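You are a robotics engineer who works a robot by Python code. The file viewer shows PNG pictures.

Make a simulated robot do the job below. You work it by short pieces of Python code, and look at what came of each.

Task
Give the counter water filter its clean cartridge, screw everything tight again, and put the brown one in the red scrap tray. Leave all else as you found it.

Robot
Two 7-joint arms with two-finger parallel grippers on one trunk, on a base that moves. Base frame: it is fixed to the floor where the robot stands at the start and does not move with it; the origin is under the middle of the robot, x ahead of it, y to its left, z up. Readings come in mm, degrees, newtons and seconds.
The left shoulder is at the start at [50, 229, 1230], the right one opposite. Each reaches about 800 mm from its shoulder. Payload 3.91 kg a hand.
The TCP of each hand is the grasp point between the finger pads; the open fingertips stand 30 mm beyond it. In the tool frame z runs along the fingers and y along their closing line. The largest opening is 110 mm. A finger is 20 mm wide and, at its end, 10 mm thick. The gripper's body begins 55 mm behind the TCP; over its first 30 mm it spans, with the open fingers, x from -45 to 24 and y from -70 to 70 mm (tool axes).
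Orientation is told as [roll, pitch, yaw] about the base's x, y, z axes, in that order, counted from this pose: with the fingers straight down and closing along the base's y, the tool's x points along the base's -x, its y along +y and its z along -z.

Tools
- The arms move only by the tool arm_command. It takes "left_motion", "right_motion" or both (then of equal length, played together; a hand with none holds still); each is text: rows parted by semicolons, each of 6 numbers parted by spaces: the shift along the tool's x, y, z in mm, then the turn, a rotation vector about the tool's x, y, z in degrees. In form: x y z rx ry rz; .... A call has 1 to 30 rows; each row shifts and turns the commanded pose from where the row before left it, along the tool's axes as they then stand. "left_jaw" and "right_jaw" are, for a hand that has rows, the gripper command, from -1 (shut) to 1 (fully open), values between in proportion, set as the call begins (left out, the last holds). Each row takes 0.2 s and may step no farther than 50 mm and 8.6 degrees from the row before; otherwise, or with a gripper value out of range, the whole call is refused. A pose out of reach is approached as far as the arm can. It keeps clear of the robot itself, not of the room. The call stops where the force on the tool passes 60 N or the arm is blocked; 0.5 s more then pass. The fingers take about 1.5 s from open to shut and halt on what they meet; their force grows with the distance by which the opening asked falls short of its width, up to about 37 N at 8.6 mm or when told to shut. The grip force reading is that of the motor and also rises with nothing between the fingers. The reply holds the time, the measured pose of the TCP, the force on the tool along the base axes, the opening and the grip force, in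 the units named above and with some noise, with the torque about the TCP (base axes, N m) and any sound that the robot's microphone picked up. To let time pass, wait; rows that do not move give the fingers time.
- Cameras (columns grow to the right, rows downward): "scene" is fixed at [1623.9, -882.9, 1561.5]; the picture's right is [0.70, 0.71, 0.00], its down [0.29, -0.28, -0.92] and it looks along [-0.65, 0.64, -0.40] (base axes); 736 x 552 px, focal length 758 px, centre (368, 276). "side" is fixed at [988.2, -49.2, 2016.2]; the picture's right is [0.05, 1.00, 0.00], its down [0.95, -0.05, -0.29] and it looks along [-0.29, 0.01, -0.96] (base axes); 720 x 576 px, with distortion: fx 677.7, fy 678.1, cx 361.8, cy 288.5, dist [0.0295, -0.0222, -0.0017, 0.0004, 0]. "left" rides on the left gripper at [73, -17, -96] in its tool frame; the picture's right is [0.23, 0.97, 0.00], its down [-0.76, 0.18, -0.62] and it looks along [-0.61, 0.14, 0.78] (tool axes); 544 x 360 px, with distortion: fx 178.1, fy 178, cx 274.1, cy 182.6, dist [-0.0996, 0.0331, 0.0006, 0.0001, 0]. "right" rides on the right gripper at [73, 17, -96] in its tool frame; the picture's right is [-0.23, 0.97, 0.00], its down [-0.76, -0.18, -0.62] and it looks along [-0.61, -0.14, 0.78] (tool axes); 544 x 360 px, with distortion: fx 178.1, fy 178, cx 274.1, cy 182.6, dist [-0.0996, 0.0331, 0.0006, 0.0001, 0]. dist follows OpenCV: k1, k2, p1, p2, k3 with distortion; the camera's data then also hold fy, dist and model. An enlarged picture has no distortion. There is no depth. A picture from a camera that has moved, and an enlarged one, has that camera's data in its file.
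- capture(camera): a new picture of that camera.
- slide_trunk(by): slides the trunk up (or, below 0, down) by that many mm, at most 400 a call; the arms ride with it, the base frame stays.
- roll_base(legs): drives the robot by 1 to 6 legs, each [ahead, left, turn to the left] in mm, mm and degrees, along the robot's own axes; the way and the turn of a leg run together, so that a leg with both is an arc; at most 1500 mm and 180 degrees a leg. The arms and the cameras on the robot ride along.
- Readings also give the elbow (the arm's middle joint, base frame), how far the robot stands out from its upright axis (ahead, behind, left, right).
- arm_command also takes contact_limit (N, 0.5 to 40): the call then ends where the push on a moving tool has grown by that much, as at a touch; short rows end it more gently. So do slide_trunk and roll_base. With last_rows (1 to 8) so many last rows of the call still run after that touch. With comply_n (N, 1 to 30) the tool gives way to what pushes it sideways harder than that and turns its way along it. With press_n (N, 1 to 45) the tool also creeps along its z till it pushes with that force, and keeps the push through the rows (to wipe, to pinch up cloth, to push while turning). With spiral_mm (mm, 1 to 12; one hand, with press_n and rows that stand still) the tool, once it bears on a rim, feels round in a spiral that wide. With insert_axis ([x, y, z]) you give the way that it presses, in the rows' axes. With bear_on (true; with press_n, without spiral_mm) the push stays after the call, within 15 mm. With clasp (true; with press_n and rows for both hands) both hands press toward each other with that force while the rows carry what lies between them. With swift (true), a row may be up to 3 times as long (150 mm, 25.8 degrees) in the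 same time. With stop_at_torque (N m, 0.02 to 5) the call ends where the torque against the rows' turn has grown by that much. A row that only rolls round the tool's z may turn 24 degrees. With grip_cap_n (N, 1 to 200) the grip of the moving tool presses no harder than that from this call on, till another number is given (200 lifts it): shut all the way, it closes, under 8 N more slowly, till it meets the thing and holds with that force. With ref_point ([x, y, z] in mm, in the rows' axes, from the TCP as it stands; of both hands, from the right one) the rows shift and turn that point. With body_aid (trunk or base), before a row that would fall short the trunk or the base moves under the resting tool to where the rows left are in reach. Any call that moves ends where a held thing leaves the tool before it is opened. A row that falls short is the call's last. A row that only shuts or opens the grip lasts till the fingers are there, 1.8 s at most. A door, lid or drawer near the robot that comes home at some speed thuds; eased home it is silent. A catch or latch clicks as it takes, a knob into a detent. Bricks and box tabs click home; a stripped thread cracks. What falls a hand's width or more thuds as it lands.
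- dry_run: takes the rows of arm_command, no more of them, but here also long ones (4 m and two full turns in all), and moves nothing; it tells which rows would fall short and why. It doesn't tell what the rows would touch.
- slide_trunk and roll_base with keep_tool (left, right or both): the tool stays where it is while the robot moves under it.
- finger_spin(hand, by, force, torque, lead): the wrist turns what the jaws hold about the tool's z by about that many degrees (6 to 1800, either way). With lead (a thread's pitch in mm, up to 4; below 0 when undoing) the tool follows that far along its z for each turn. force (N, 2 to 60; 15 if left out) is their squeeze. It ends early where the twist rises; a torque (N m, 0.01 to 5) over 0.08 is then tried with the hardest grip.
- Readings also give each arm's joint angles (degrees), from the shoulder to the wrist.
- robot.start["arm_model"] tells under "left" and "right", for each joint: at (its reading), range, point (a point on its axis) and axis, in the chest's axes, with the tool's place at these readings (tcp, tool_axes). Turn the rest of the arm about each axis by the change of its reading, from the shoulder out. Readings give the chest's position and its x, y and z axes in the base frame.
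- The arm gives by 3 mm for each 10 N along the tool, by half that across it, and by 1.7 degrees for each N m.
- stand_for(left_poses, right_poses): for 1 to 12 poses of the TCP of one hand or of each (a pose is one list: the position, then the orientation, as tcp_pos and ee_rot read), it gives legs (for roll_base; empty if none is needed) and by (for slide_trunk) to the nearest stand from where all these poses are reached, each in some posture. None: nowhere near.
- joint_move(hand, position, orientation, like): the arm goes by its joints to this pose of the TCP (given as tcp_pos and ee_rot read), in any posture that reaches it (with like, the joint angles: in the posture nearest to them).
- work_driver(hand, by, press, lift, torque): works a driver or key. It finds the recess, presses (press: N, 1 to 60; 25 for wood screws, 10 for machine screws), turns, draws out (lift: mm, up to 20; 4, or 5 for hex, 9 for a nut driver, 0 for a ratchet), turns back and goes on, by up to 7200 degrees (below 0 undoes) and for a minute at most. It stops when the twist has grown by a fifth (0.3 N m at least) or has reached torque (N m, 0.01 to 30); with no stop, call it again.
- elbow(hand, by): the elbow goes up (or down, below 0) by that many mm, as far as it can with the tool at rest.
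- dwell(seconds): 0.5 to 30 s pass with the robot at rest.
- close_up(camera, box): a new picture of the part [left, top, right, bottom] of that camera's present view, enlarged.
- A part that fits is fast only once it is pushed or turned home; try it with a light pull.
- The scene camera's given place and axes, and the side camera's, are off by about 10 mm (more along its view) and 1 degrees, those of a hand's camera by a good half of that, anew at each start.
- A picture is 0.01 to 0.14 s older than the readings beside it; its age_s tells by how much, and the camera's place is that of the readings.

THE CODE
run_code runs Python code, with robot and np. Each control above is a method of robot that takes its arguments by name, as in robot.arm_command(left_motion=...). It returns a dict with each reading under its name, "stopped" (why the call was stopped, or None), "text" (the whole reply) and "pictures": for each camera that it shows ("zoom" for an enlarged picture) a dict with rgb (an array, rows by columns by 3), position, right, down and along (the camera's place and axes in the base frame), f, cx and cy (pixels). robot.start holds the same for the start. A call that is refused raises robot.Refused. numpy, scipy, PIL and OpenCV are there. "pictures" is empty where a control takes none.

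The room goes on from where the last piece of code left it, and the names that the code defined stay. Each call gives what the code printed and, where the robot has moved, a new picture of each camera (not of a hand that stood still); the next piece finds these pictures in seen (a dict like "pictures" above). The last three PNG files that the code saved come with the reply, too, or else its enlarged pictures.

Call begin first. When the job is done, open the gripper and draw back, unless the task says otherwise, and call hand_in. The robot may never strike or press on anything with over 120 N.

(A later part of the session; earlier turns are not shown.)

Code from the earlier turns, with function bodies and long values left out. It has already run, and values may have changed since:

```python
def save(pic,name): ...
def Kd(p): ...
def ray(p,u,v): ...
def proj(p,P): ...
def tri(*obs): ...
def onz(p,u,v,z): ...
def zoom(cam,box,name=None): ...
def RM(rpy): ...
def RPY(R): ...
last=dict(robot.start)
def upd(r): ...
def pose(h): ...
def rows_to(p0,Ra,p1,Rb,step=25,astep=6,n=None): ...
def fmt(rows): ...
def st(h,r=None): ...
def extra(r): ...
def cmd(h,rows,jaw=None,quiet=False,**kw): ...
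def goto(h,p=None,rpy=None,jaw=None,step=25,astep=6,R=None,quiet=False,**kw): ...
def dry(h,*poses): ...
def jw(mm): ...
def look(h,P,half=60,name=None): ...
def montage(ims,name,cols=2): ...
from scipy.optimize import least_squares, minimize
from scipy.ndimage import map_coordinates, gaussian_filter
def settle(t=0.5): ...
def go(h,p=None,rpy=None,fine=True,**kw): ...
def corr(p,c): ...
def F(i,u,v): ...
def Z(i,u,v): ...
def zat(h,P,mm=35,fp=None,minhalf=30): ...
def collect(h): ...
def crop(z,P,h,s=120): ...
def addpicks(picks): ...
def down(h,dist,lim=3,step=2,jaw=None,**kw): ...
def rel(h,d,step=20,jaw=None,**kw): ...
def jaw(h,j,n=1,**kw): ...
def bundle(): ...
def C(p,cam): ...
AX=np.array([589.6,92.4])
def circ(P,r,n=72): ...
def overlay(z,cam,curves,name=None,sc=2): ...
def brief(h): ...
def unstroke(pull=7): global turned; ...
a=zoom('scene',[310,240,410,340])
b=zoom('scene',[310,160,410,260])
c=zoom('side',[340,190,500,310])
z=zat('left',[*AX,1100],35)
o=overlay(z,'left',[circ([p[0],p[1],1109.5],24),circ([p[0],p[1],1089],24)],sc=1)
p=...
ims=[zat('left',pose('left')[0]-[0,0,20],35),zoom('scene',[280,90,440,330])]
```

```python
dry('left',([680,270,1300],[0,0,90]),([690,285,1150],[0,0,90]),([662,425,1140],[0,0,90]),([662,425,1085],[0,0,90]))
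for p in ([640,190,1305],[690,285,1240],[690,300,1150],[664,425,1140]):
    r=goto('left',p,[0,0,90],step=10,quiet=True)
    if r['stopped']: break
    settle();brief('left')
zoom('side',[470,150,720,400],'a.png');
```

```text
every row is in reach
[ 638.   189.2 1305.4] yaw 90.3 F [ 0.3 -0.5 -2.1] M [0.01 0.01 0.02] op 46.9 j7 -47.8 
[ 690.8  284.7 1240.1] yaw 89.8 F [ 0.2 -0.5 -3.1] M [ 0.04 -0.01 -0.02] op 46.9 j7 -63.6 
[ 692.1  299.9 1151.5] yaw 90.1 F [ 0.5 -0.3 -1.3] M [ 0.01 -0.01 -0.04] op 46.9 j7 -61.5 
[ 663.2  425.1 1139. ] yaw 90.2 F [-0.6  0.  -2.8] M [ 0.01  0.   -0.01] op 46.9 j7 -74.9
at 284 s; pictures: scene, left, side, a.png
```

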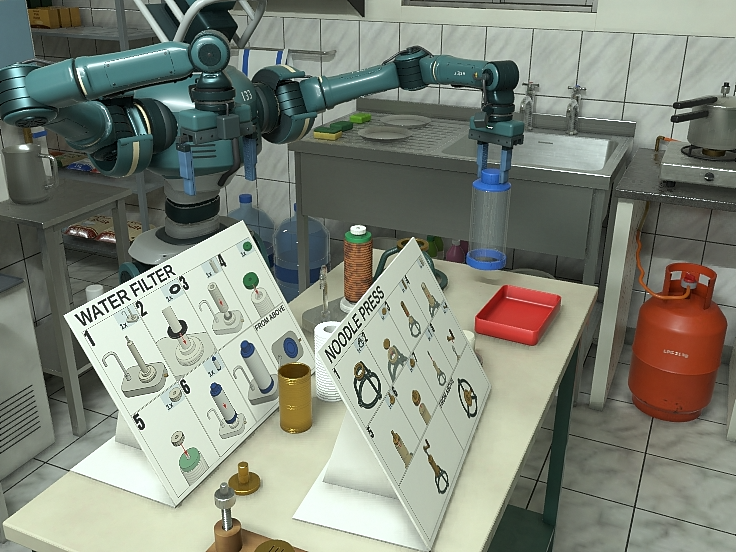

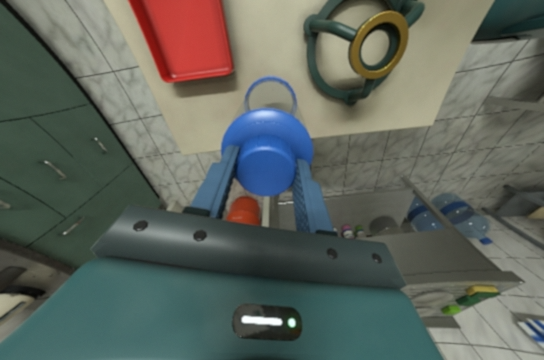

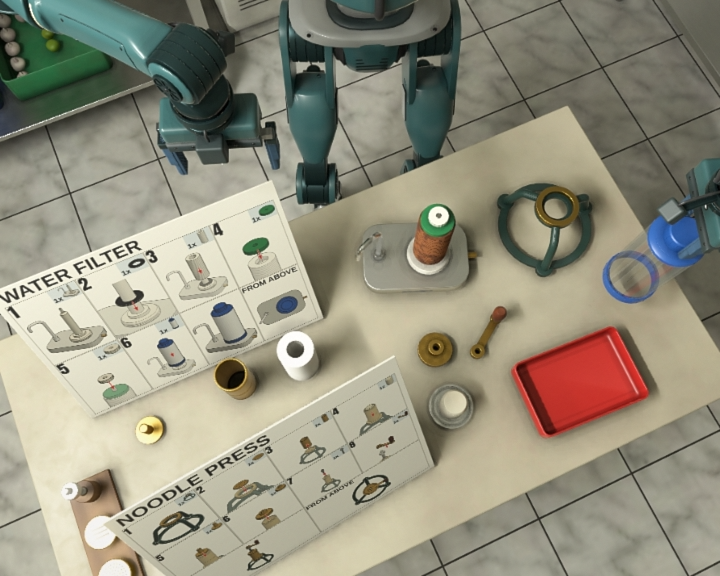

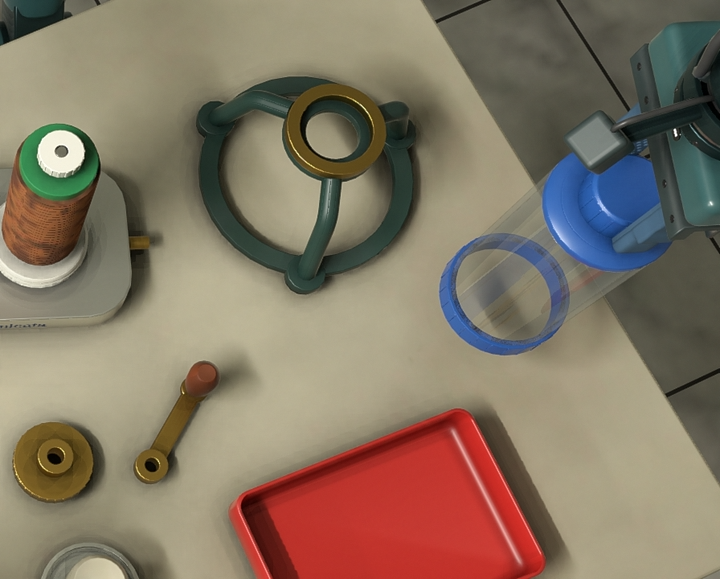

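```python
goto('left',[662,422,1098],[0,0,90],step=8,quiet=True);settle();brief('left')
r=down('left',22,lim=3.5,step=1)
settle();st('left')
HP=pose('left')[0].copy()
if r['stopped'] and HP[2]<1092:
    jaw('left',jw(75),quiet=True);settle();st('left')
    hz=zat('left',HP-[0,0,20],35,);save(hz,'a.png')
    rel('left',[0,0,70],step=10,quiet=True);settle();st('left')
```

```text
[ 662.7  422.3 1098.4] yaw 89.6 F [ 0.2  0.3 -3. ] M [-0.01  0.01 -0.03] op 46.9 j7 -74.0 
left pos [661.1, 422.5, 1084.9] rot [-0.2, -0.2, 89.6] F [0.3, -0.1, -1.7] M [0.03, 0.0, -0.01] open 46.9 grip 36.7 J [108.9, 55.0, -111.8, 74.2, -78.2, 86.9, -73.6] stop stopped in row 17 (left hand): the force on the tool changed by as much as was asked; the commanded pose now lies on the row's line, as far along as the tool got
  >> left joints allow a turn about the tool's z of: [100.0, -250.0] | stops so far: 1 | stopped in row 17 (left hand): the force on the tool changed by as much as was asked; the commanded pose now lies on the row's line, as far along as the tool got
left pos [661.2, 422.5, 1084.9] rot [-0.2, -0.1, 89.6] F [-0.7, 0.2, -2.6] M [0.01, 0.03, 0.01] open 46.9 grip 36.9 J [108.9, 55.0, -111.8, 74.2, -78.1, 87.0, -73.6] stop None
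left pos [661.2, 422.4, 1084.9] rot [-0.2, -0.1, 89.5] F [0.1, -0.2, 0.0] M [0.0, 0.0, 0.01] open 74.9 grip 0.0 J [108.8, 55.0, -111.7, 74.1, -78.1, 86.9, -73.6] stop None
left pos [660.4, 423.5, 1155.3] rot [-0.2, -0.1, 89.6] F [-0.1, 0.1, -0.2] M [-0.03, 0.03, 0.02] open 74.9 grip 0.1 J [114.6, 53.1, -108.7, 70.5, -76.9, 96.0, -74.8] stop None
at 294 s; pictures: scene, left, side, a.png
```

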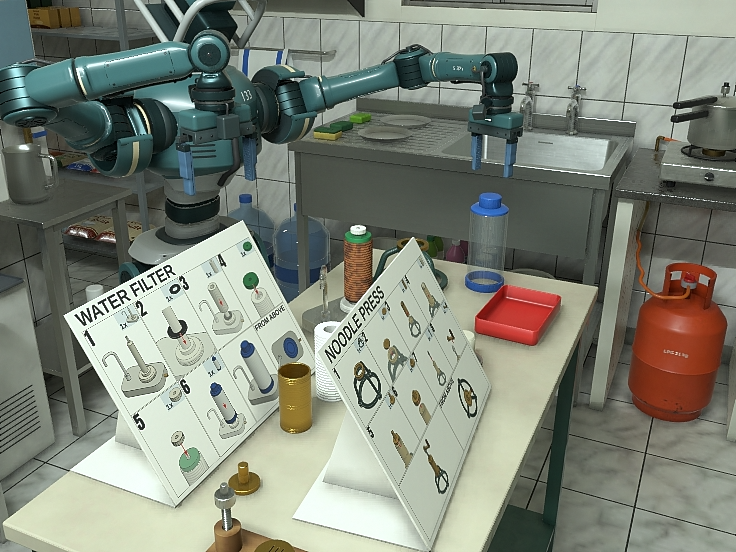

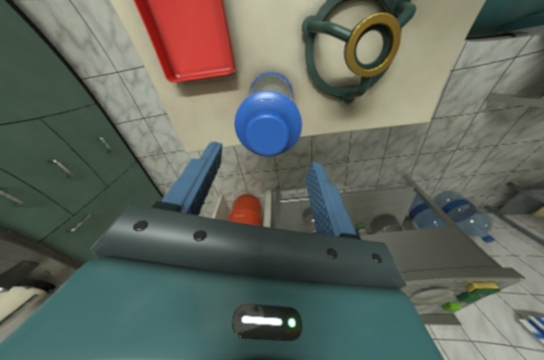

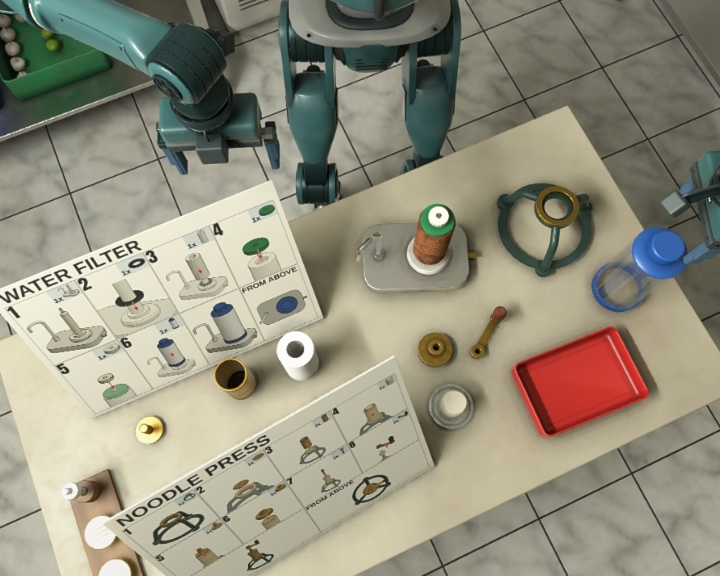

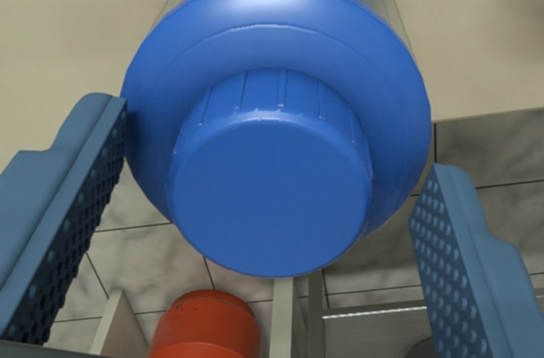

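```python
go('left',[590,92,1150],[0,0,90],jaw=jw(50),fine=False)
ns_=zoom('scene',[325,205,391,271]);nd_=zoom('side',[405,190,470,245])
print('nut top centre, rough',tri((C(ns_,'scene'),368,200),(C(nd_,'side'),360,280)))
NV=[]
for yaw in (0,90,180):
    go('left',[590,92,1110],[0,0,yaw],astep=12 if False else 8)
    z=zat('left',[590,92,1052],25);NV.append((z,)+pose('left'))
montage([ns_,nd_],'a.png');montage([v[0] for v in NV],'b.png',3)
```

```text
left pos [588.8, 89.7, 1150.1] rot [0.0, 0.2, 90.1] F [0.2, 0.1, -0.3] M [-0.04, -0.03, -0.01] open 49.6 grip 0.0 J [115.1, 23.8, -103.0, 92.7, -67.2, 86.8, -24.3] stop None
nut top centre, rough (array([ 590.82,   90.62, 1059.67]), [0.31, 0.31])
left pos [589.2, 90.6, 1109.8] rot [0.3, 0.4, -0.2] F [0.4, -0.3, -0.1] M [-0.01, -0.01, 0.0] open 49.6 grip 0.0 J [105.6, 25.2, -97.4, 94.7, -75.8, 88.6, -111.8] stop None
left pos [590.8, 92.3, 1110.0] rot [-0.1, -0.2, 90.3] F [-0.4, -0.1, -0.3] M [-0.02, 0.02, 0.01] open 49.6 grip 0.0 J [111.3, 24.6, -104.7, 95.1, -71.4, 83.3, -22.9] stop None
left pos [590.5, 91.7, 1107.2] rot [0.0, -0.1, 179.8] F [0.0, 0.6, 0.4] M [-0.01, -0.01, 0.07] open 49.6 grip 0.0 J [117.9, 22.6, -114.0, 95.1, -64.7, 76.4, 63.8] stop None
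at 311 s; pictures: scene, left, side, a.png, b.png
```

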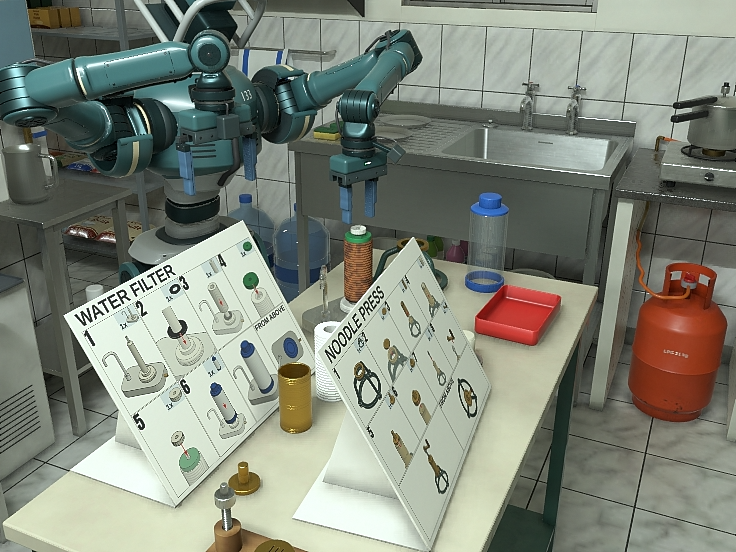

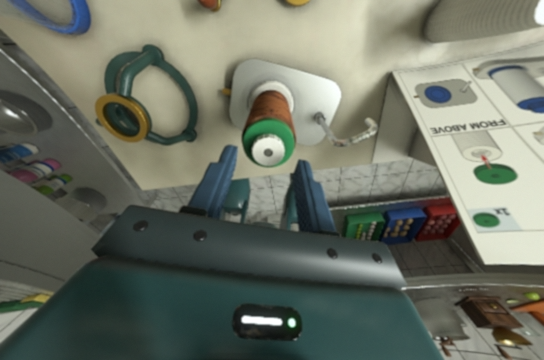

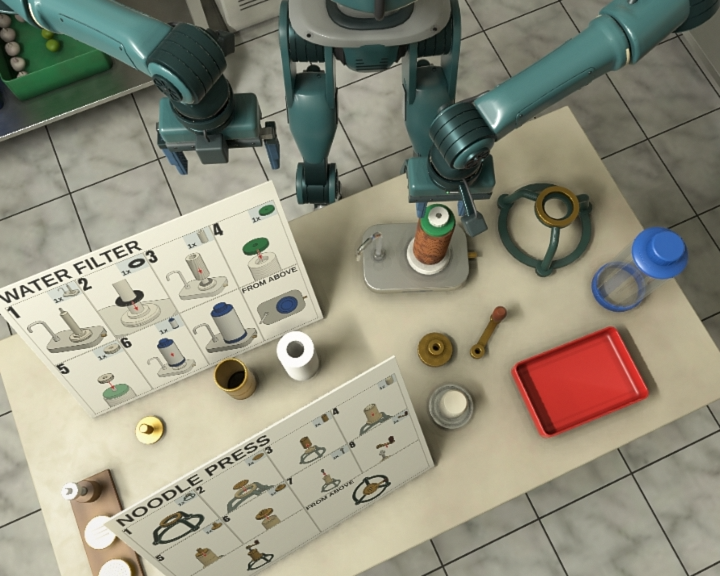

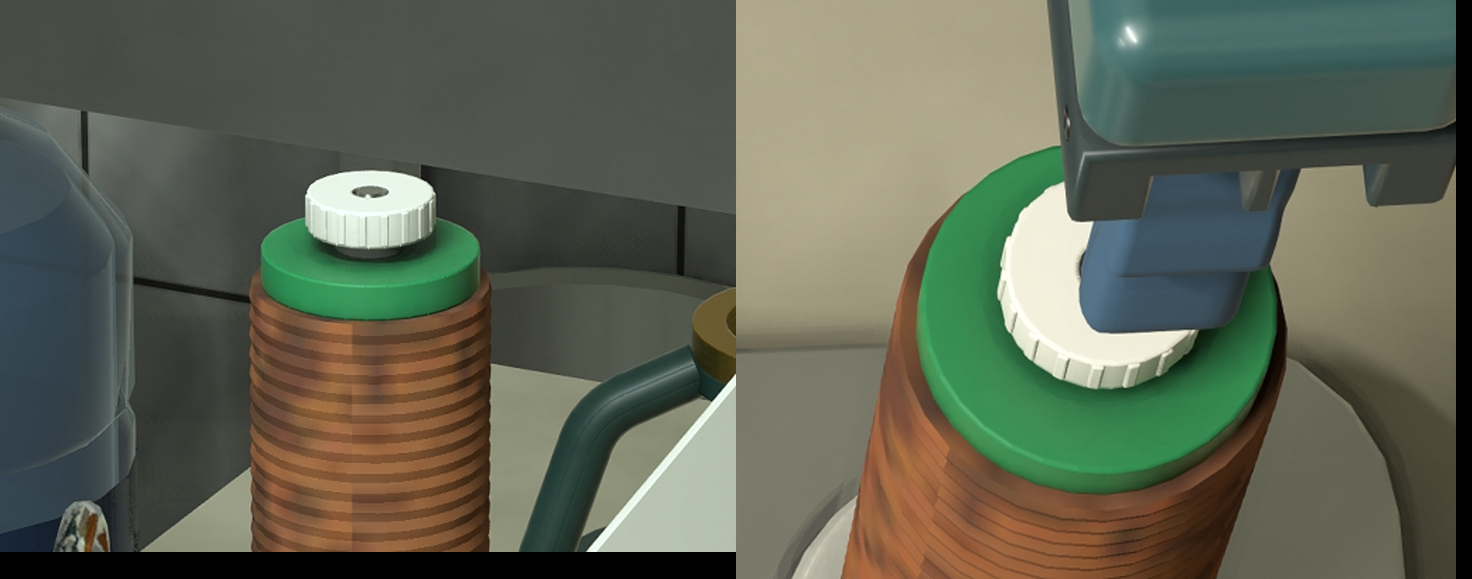

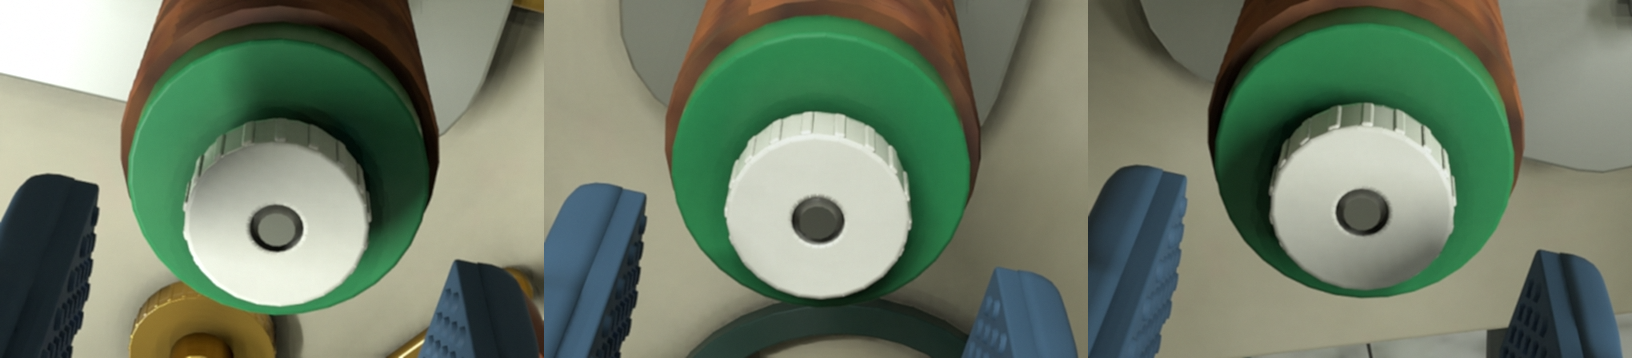

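```python
ob=[(C(NV[0][0],'left'),276,228),(C(NV[1][0],'left'),818-544,219),(C(NV[2][0],'left'),1362-1088,212)]
X,e=tri(*ob);print(X,e)
print(onz(C(ns_,'scene'),370,191,X[2]))
for o,v in zip(ob,NV): 
    P=onz(*o,X[2]);print(P, v[2].T@(P-v[1]))
ims=[overlay(v[0],'left',[circ(X,15),circ(X,4.3,24),circ(X-[0,0,15],25.5)],sc=1) for v in NV]
montage(ims,'b.png',3)
overlay(ns_,'scene',[circ(X,15),circ(X-[0,0,10],15),circ(X-[0,0,15],26),circ(X-[0,0,24],26)],'a.png',sc=1);
```

```text
[ 590.65   92.34 1063.05] [0.36, 0.56, 0.28]
[ 593.79   88.88 1063.05]
[ 591.05   92.44 1063.05] [-2.17  1.61 46.74]
[ 590.11   92.18 1063.05] [ 0.28  0.77 46.95]
[ 590.97   92.4  1063.05] [ 0.55 -0.7  44.15]
at 311 s; pictures: b.png, a.png
```

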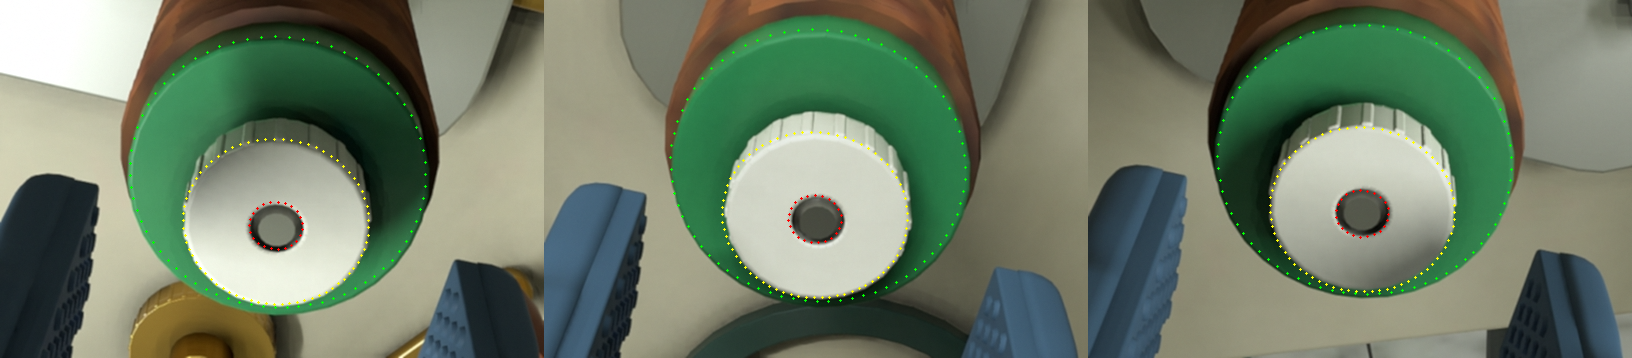

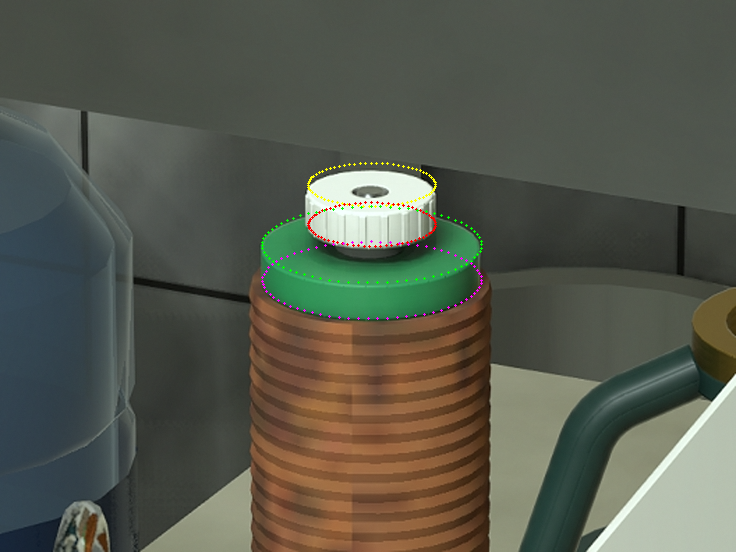

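```python
AX=np.array([590.6,92.3])
go('left',[*AX,1110],[0,0,-20],astep=8,jaw=-1,fine=False)
go('left',[*AX,1100],[0,0,-20])
r=down('left',14,lim=2.5,step=0.7,quiet=True);settle();st('left')
ZN=pose('left')[0][2]-30;print('nut top',ZN)
rel('left',[0,0,8],quiet=True);jaw('left',jw(44),quiet=True);settle()
go('left',[*AX,ZN+30-2],[0,0,-20])
r=down('left',10,lim=2.5,step=1,quiet=True);settle();st('left')
p,R=pose('left');z=zat('left',[*AX,ZN],25)
overlay(z,'left',[circ([p[0],p[1],ZN],15),circ([p[0],p[1],ZN],4.3,24),circ([p[0],p[1],ZN-15],25.5)],'a.png')
zoom('scene',[325,195,391,261],'b.png');
```

```text
  >> left hand out of reach, approached as far as the arm can: row 18 (row 18: joint 3, 7 at its end (1 is at the shoulder); short by 1.0 mm and 7.0 degrees) | left joints allow a turn about the tool's z of: [360.0, 0.0] | stops so far: 1
left pos [591.9, 91.7, 1111.9] rot [-0.7, -0.1, -49.1] F [0.9, -0.2, 0.4] M [0.01, -0.02, -0.02] open 0.1 grip 25.4 J [140.1, 4.0, -146.9, 94.3, -27.8, 55.7, 172.1] stop None
  >> left hand out of reach, approached as far as the arm can: row 1 (row 1: joint 3, 7 at its end (1 is at the shoulder); short by 3.0 mm and 5.0 degrees) | left joints allow a turn about the tool's z of: [360.0, 0.0] | stops so far: 1
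left pos [591.9, 91.8, 1111.8] rot [-0.7, -0.1, -49.1] F [-0.4, 0.3, 0.5] M [-0.01, 0.03, -0.02] open 0.1 grip 25.7 J [140.1, 4.1, -146.9, 94.3, -27.8, 55.7, 172.1] stop None
left pos [590.9, 92.8, 1099.0] rot [-1.3, -0.1, -49.7] F [0.2, -0.3, -0.5] M [-0.02, -0.02, 0.01] open 0.1 grip 25.4 J [138.7, 4.1, -147.3, 94.8, -28.3, 54.1, 171.6] stop None
nut top 1069.0
  >> left hand out of reach, approached as far as the arm can: row 1 (row 1: joint 3, 7 at its end (1 is at the shoulder); short by 3.0 mm and 6.0 degrees) | left joints allow a turn about the tool's z of: [360.0, 0.0] | stops so far: 1
left pos [591.0, 93.8, 1107.0] rot [-1.1, -0.2, -49.1] F [1.1, 0.1, 0.4] M [0.03, -0.03, 0.0] open 44.6 grip 0.0 J [139.5, 4.2, -147.0, 94.6, -27.8, 55.0, 171.9] stop None
left pos [592.9, 93.0, 1098.6] rot [-1.1, -0.2, -49.1] F [-0.1, -0.2, 0.3] M [0.01, -0.01, -0.01] open 44.6 grip 0.1 J [138.6, 3.8, -147.4, 94.5, -28.1, 54.0, 172.0] stop None
at 327 s; pictures: scene, left, side, a.png, b.png
```

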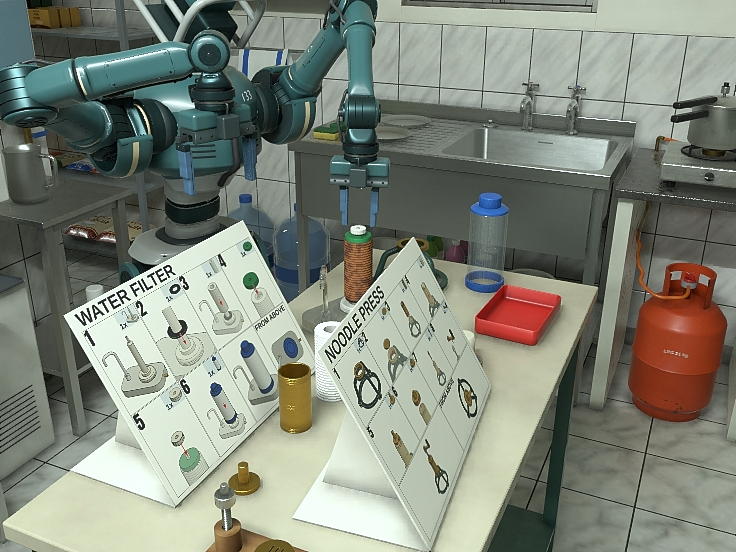

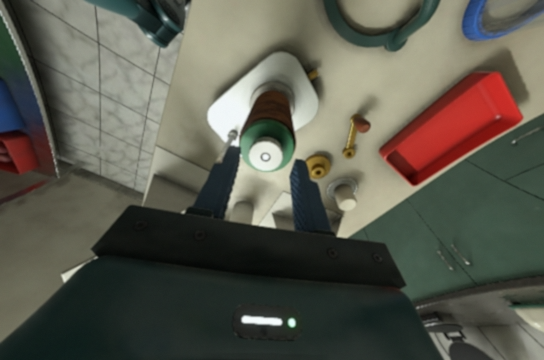

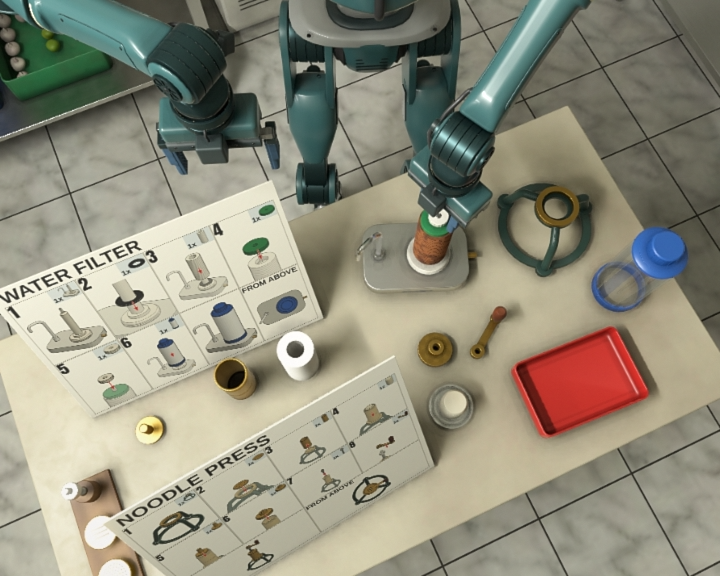

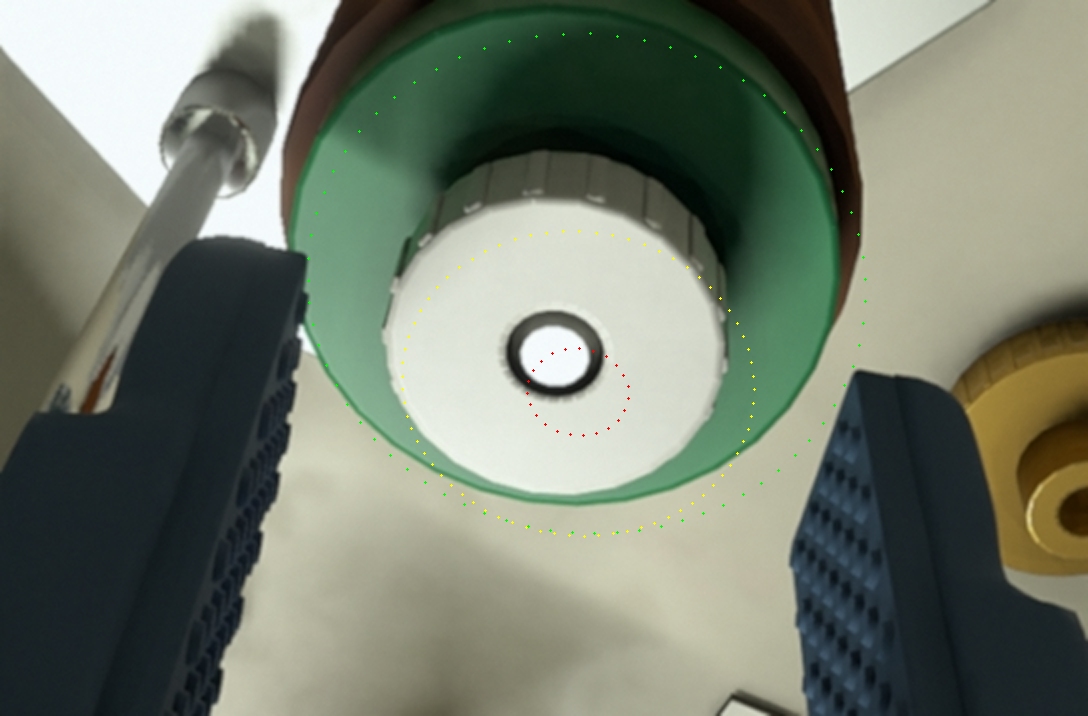

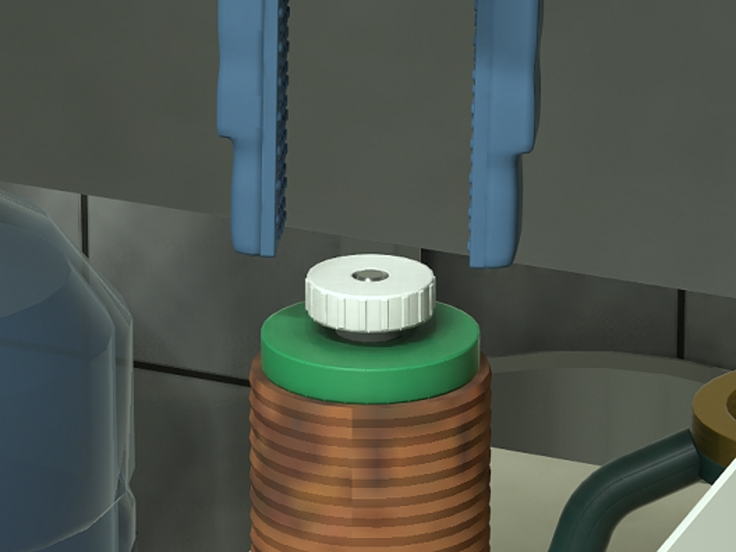

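```python
def uyaw(h):
    j7=last[h+'_joint angles'][6];y=last[h+'_ee_rot'][2]
    est=j7+125 if h=='left' else -(j7+125)
    return y+360*round((est-y)/360)
def gy(h,p,yaw,**kw):
    """vertical tool, unwrapped yaw"""
    y0=uyaw(h);p0=pose(h)[0];p=p0 if p is None else np.array(p,float)
    n=int(np.ceil(abs(yaw-y0)/150));kw.setdefault('astep',8)
    for i in range(1,n):
        r=goto(h,p0+(p-p0)*i/n,[0,0,y0+(yaw-y0)*i/n],quiet=True,**{k:v for k,v in kw.items() if k!='fine'})
        if r['stopped']: return r
    return go(h,p,[0,0,yaw],**kw)
rel('left',[0,0,15],quiet=True);settle()
print(uyaw('left'))
gy('left',[*AX,1112],-20,jaw=-1,fine=False)
go('left',[*AX,1100],[0,0,-20])
r=down('left',14,lim=2.5,step=0.7,quiet=True);settle();st('left');print(r['stopped'])
ZN=pose('left')[0][2]-30;print('nut top',ZN)
rel('left',[0,0,8],quiet=True);jaw('left',jw(44),quiet=True);settle()
p,R=pose('left');z=zat('left',[*AX,ZN],25)
overlay(z,'left',[circ([p[0],p[1],ZN],15),circ([p[0],p[1],ZN],4.3,24),circ([p[0],p[1],ZN-15],25.5)],'a.png');st('left')
```

```text
310.9
left pos [591.9, 91.6, 1111.3] rot [-0.3, 0.1, -20.0] F [-0.1, -0.3, 0.8] M [0.0, -0.05, -0.02] open 0.0 grip 27.5 J [104.8, 25.7, -96.7, 94.7, -76.5, 88.6, -131.8] stop None
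left pos [590.6, 92.4, 1099.7] rot [0.2, -0.2, -19.9] F [0.4, 0.5, -0.3] M [0.02, -0.02, -0.01] open 0.0 grip 28.3 J [104.0, 25.8, -97.4, 95.7, -77.8, 87.7, -131.1] stop None
left pos [588.7, 90.5, 1091.9] rot [0.2, -0.2, -19.9] F [-0.2, -0.1, -0.1] M [0.0, 0.0, -0.02] open 0.0 grip 28.4 J [103.1, 25.7, -97.8, 95.9, -78.7, 86.8, -130.8] stop None
stopped in row 17 (left hand): the force on the tool changed by as much as was asked; the commanded pose now lies on the row's line, as far along as the tool got
nut top 1061.9
left pos [590.3, 90.6, 1099.5] rot [0.2, -0.1, -19.9] F [0.1, 0.0, 0.1] M [-0.04, 0.02, 0.0] open 44.3 grip 0.0 J [103.7, 25.6, -97.2, 95.5, -78.0, 87.7, -131.1] stop None
at 347 s; pictures: scene, left, side, a.png
```

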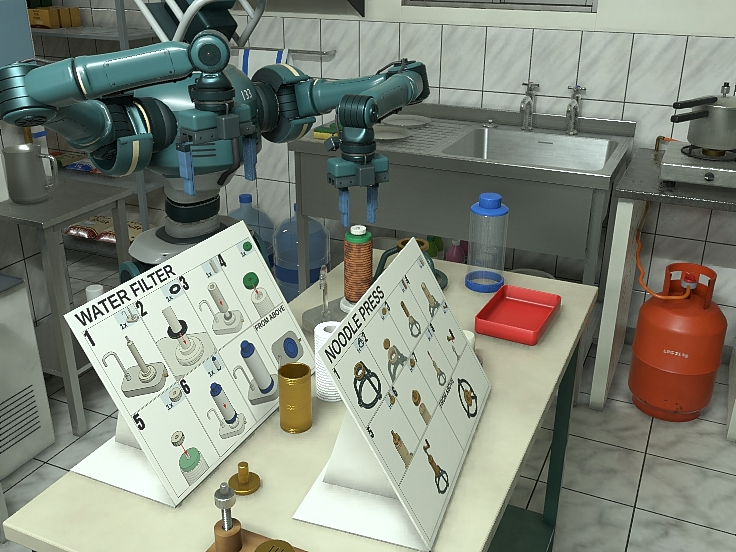

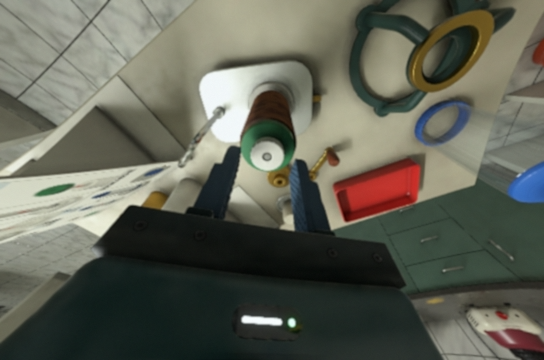

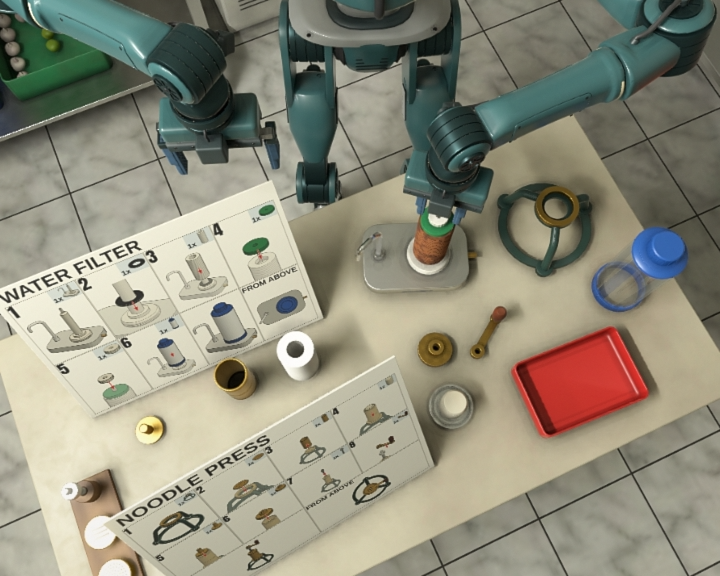

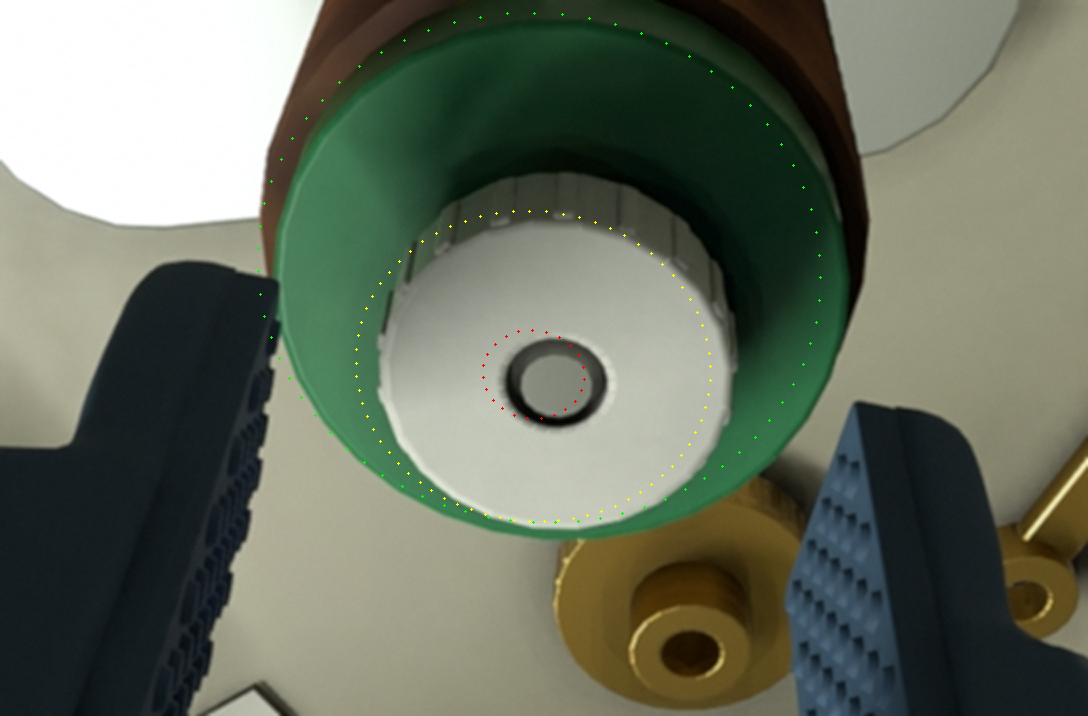

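```python
def fitc(z,cam,P0,rads,rng=5,sig=1.5,arc=None):
    """rads: list of (radius,dz). returns centre (z fixed), score"""
    q=C(z,cam);im=z['rgb'].astype(float);im=np.stack([gaussian_filter(im[...,k],sig) for k in range(3)],-1)
    t=np.linspace(0,2*np.pi,60,endpoint=False) if arc is None else np.radians(np.linspace(arc[0],arc[1],50))
    U=np.c_[np.cos(t),np.sin(t),0*t]
    def samp(P):
        uv=proj(q,P);return np.stack([map_coordinates(im[...,k],[uv[:,1],uv[:,0]],order=1,mode='nearest') for k in range(3)],-1)
    def sc(x):
        s=0
        for r,dz in rads:
            c=np.array(P0,float)+[x[0],x[1],dz]
            g=np.linalg.norm(samp(c+U*(r+.3))-samp(c+U*(r-.3)),axis=1)
            s+=np.mean(np.sqrt(g))
        return s/len(rads)
    g=np.arange(-rng,rng+.01,.4)
    best=max(((sc((a,b)),a,b) for a in g for b in g))
    m=minimize(lambda x:-sc(x),best[1:],method='Nelder-Mead',options=dict(xatol=.02,fatol=.001,initial_simplex=np.array(best[1:])+np.array([[0,0],[.3,0],[0,.3]])))
    return np.array(P0,float)+[m.x[0],m.x[1],0],-m.fun
def nutoff(zn,h='left',name=None):
    p,R=pose(h);P0=np.array([p[0],p[1],zn]);z=zat(h,P0,22)
    X,s=fitc(z,h,P0,[(4.25,0),(14.8,0)],rng=4)
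    ax=p+R[:,2]*(zn-p[2])/R[2,2]
    if name: overlay(z,h,[circ(X,14.8),circ(X,4.25,24),circ(ax,1,12)],name)
    print('nut',X,'off',X-ax,'tool',R.T@(X-ax),'score',round(s,1))
    return X-ax
d=nutoff(ZN)
rel('left',[d[0],d[1],0],quiet=True);settle()
r=down('left',pose('left')[0][2]-(ZN+30-12),lim=2.5,step=1.5,quiet=True);settle();st('left');print(r['stopped'])
d=nutoff(ZN,name='a.png')
zoom('scene',[325,195,391,261],'b.png');
```

```text
nut [ 591.38   92.28 1061.9 ] off [0.97 1.58 0.  ] tool [-0.38  1.81  0.01] score 11.1
left pos [591.6, 94.1, 1079.1] rot [0.2, -0.1, -19.9] F [0.1, 0.8, 0.4] M [-0.03, -0.01, -0.01] open 44.3 grip 0.2 J [101.7, 26.0, -98.3, 96.1, -80.1, 85.9, -130.9] stop None
None
nut [ 591.34   91.76 1061.9 ] off [-0.3  -2.39  0.  ] tool [-0.53 -2.35 -0.01] score 11.0
at 352 s; pictures: scene, left, side, a.png, b.png
```

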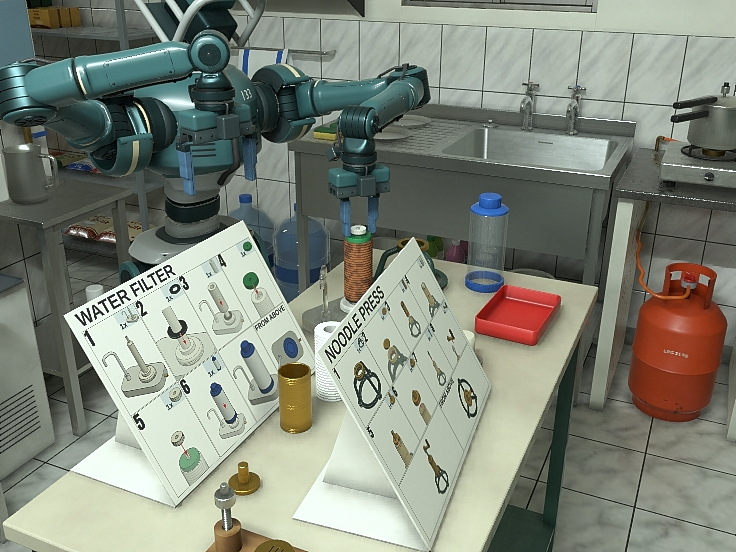

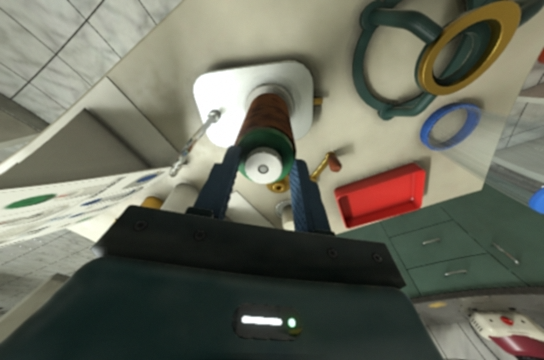

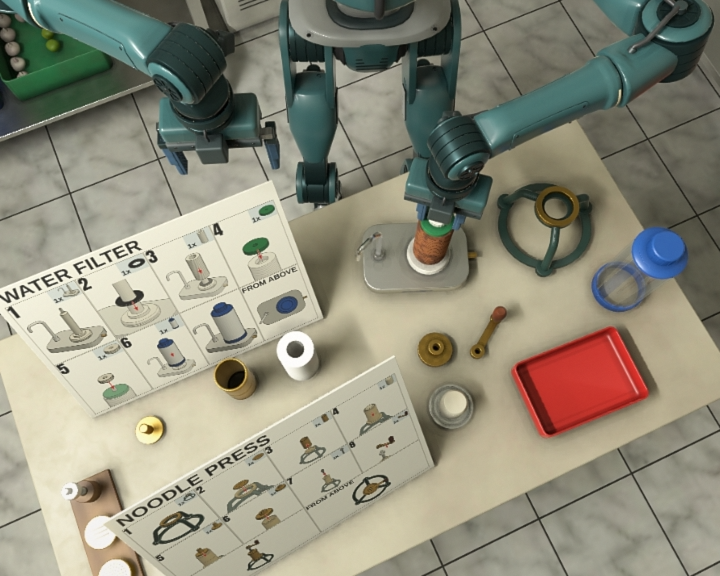

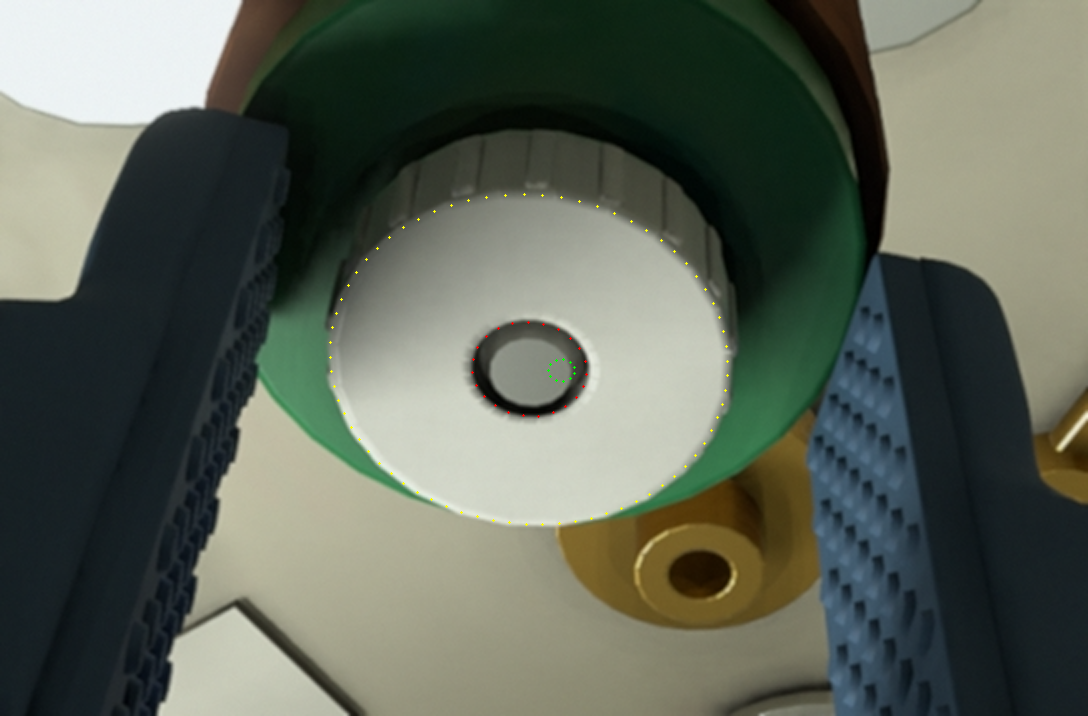

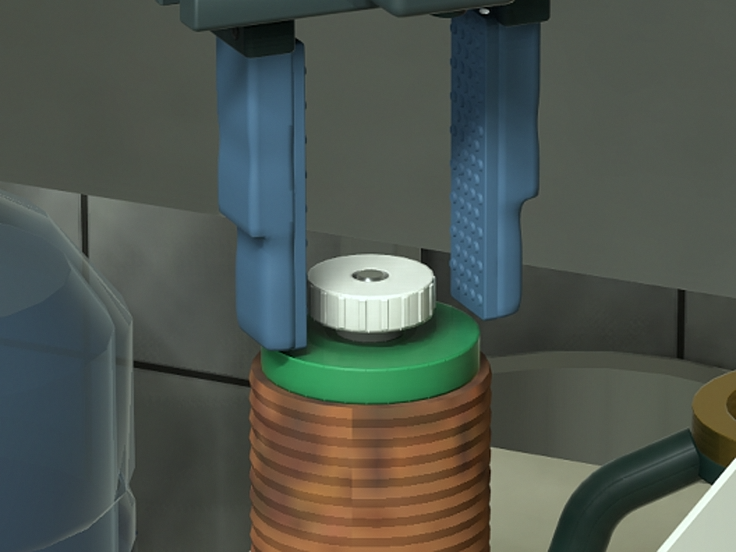

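```python
def trim(h,p,tol=0.5,n=6,gain=0.8):
    p=np.array(p,float)
    for i in range(n):
        e=p-pose(h)[0]
        if np.linalg.norm(e[:2])<tol and abs(e[2])<max(tol,0.8): break
        r=rel(h,e*gain,quiet=True);settle()
        if r['stopped']:break
    print('trim',i,pose(h)[0]-p)
trim('left',[591.2,92,1079.7])
d=nutoff(ZN)
jaw('left',-1,quiet=True);settle();st('left')
d=nutoff(ZN)
nturn=0
for i in range(5):
    r=cmd('left',[[0,0,0,0,0,-1]]*3+[[0]*6]*3,stop_at_torque=0.6,quiet=True);brief('left');nturn+=3
    if r['stopped']:break
d=nutoff(ZN,name='a.png')
```

```text
trim 4 [-0.1  0.  -0.3]
nut [ 592.01   91.88 1061.9 ] off [ 0.83 -0.16  0.  ] tool [-0.83  0.14  0.  ] score 11.1
left pos [590.8, 92.1, 1080.9] rot [0.0, -0.2, -20.0] F [-1.0, -1.6, -0.4] M [-0.17, -0.03, -0.06] open 27.2 grip 37.1 J [101.7, 25.8, -98.2, 96.0, -80.0, 85.9, -130.9] stop None
nut [ 590.84   92.   1061.9 ] off [-0.02 -0.08  0.  ] tool [-0.01 -0.08  0.  ] score 9.2
[ 590.9   92.1 1080.9] yaw -17.0 F [-0.3 -4.5 -0.1] M [ 0.01 -0.02 -0.02] op 26.8 j7 -128.0 
[ 590.9   92.2 1080.9] yaw -14.1 F [ 0.8 -4.  -0.2] M [ 0.08  0.05 -0.04] op 26.8 j7 -125.1 
[ 591.    92.2 1080.9] yaw -11.3 F [ 0.5 -3.4  0.1] M [ 0.02  0.07 -0.05] op 26.8 j7 -122.4 
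[ 591.    92.3 1080.9] yaw -8.1 F [-0.1 -4.1 -0.3] M [ 0.08 -0.02 -0.04] op 26.8 j7 -119.2 
[ 591.    92.2 1080.9] yaw -5.1 F [ 1.5 -3.  -0.2] M [ 0.05  0.08 -0.02] op 26.8 j7 -116.2 
nut [ 590.65   91.55 1061.9 ] off [-0.3  -0.79  0.  ] tool [ 0.23 -0.81 -0.  ] score 8.7
at 364 s; pictures: scene, left, side, a.png
```

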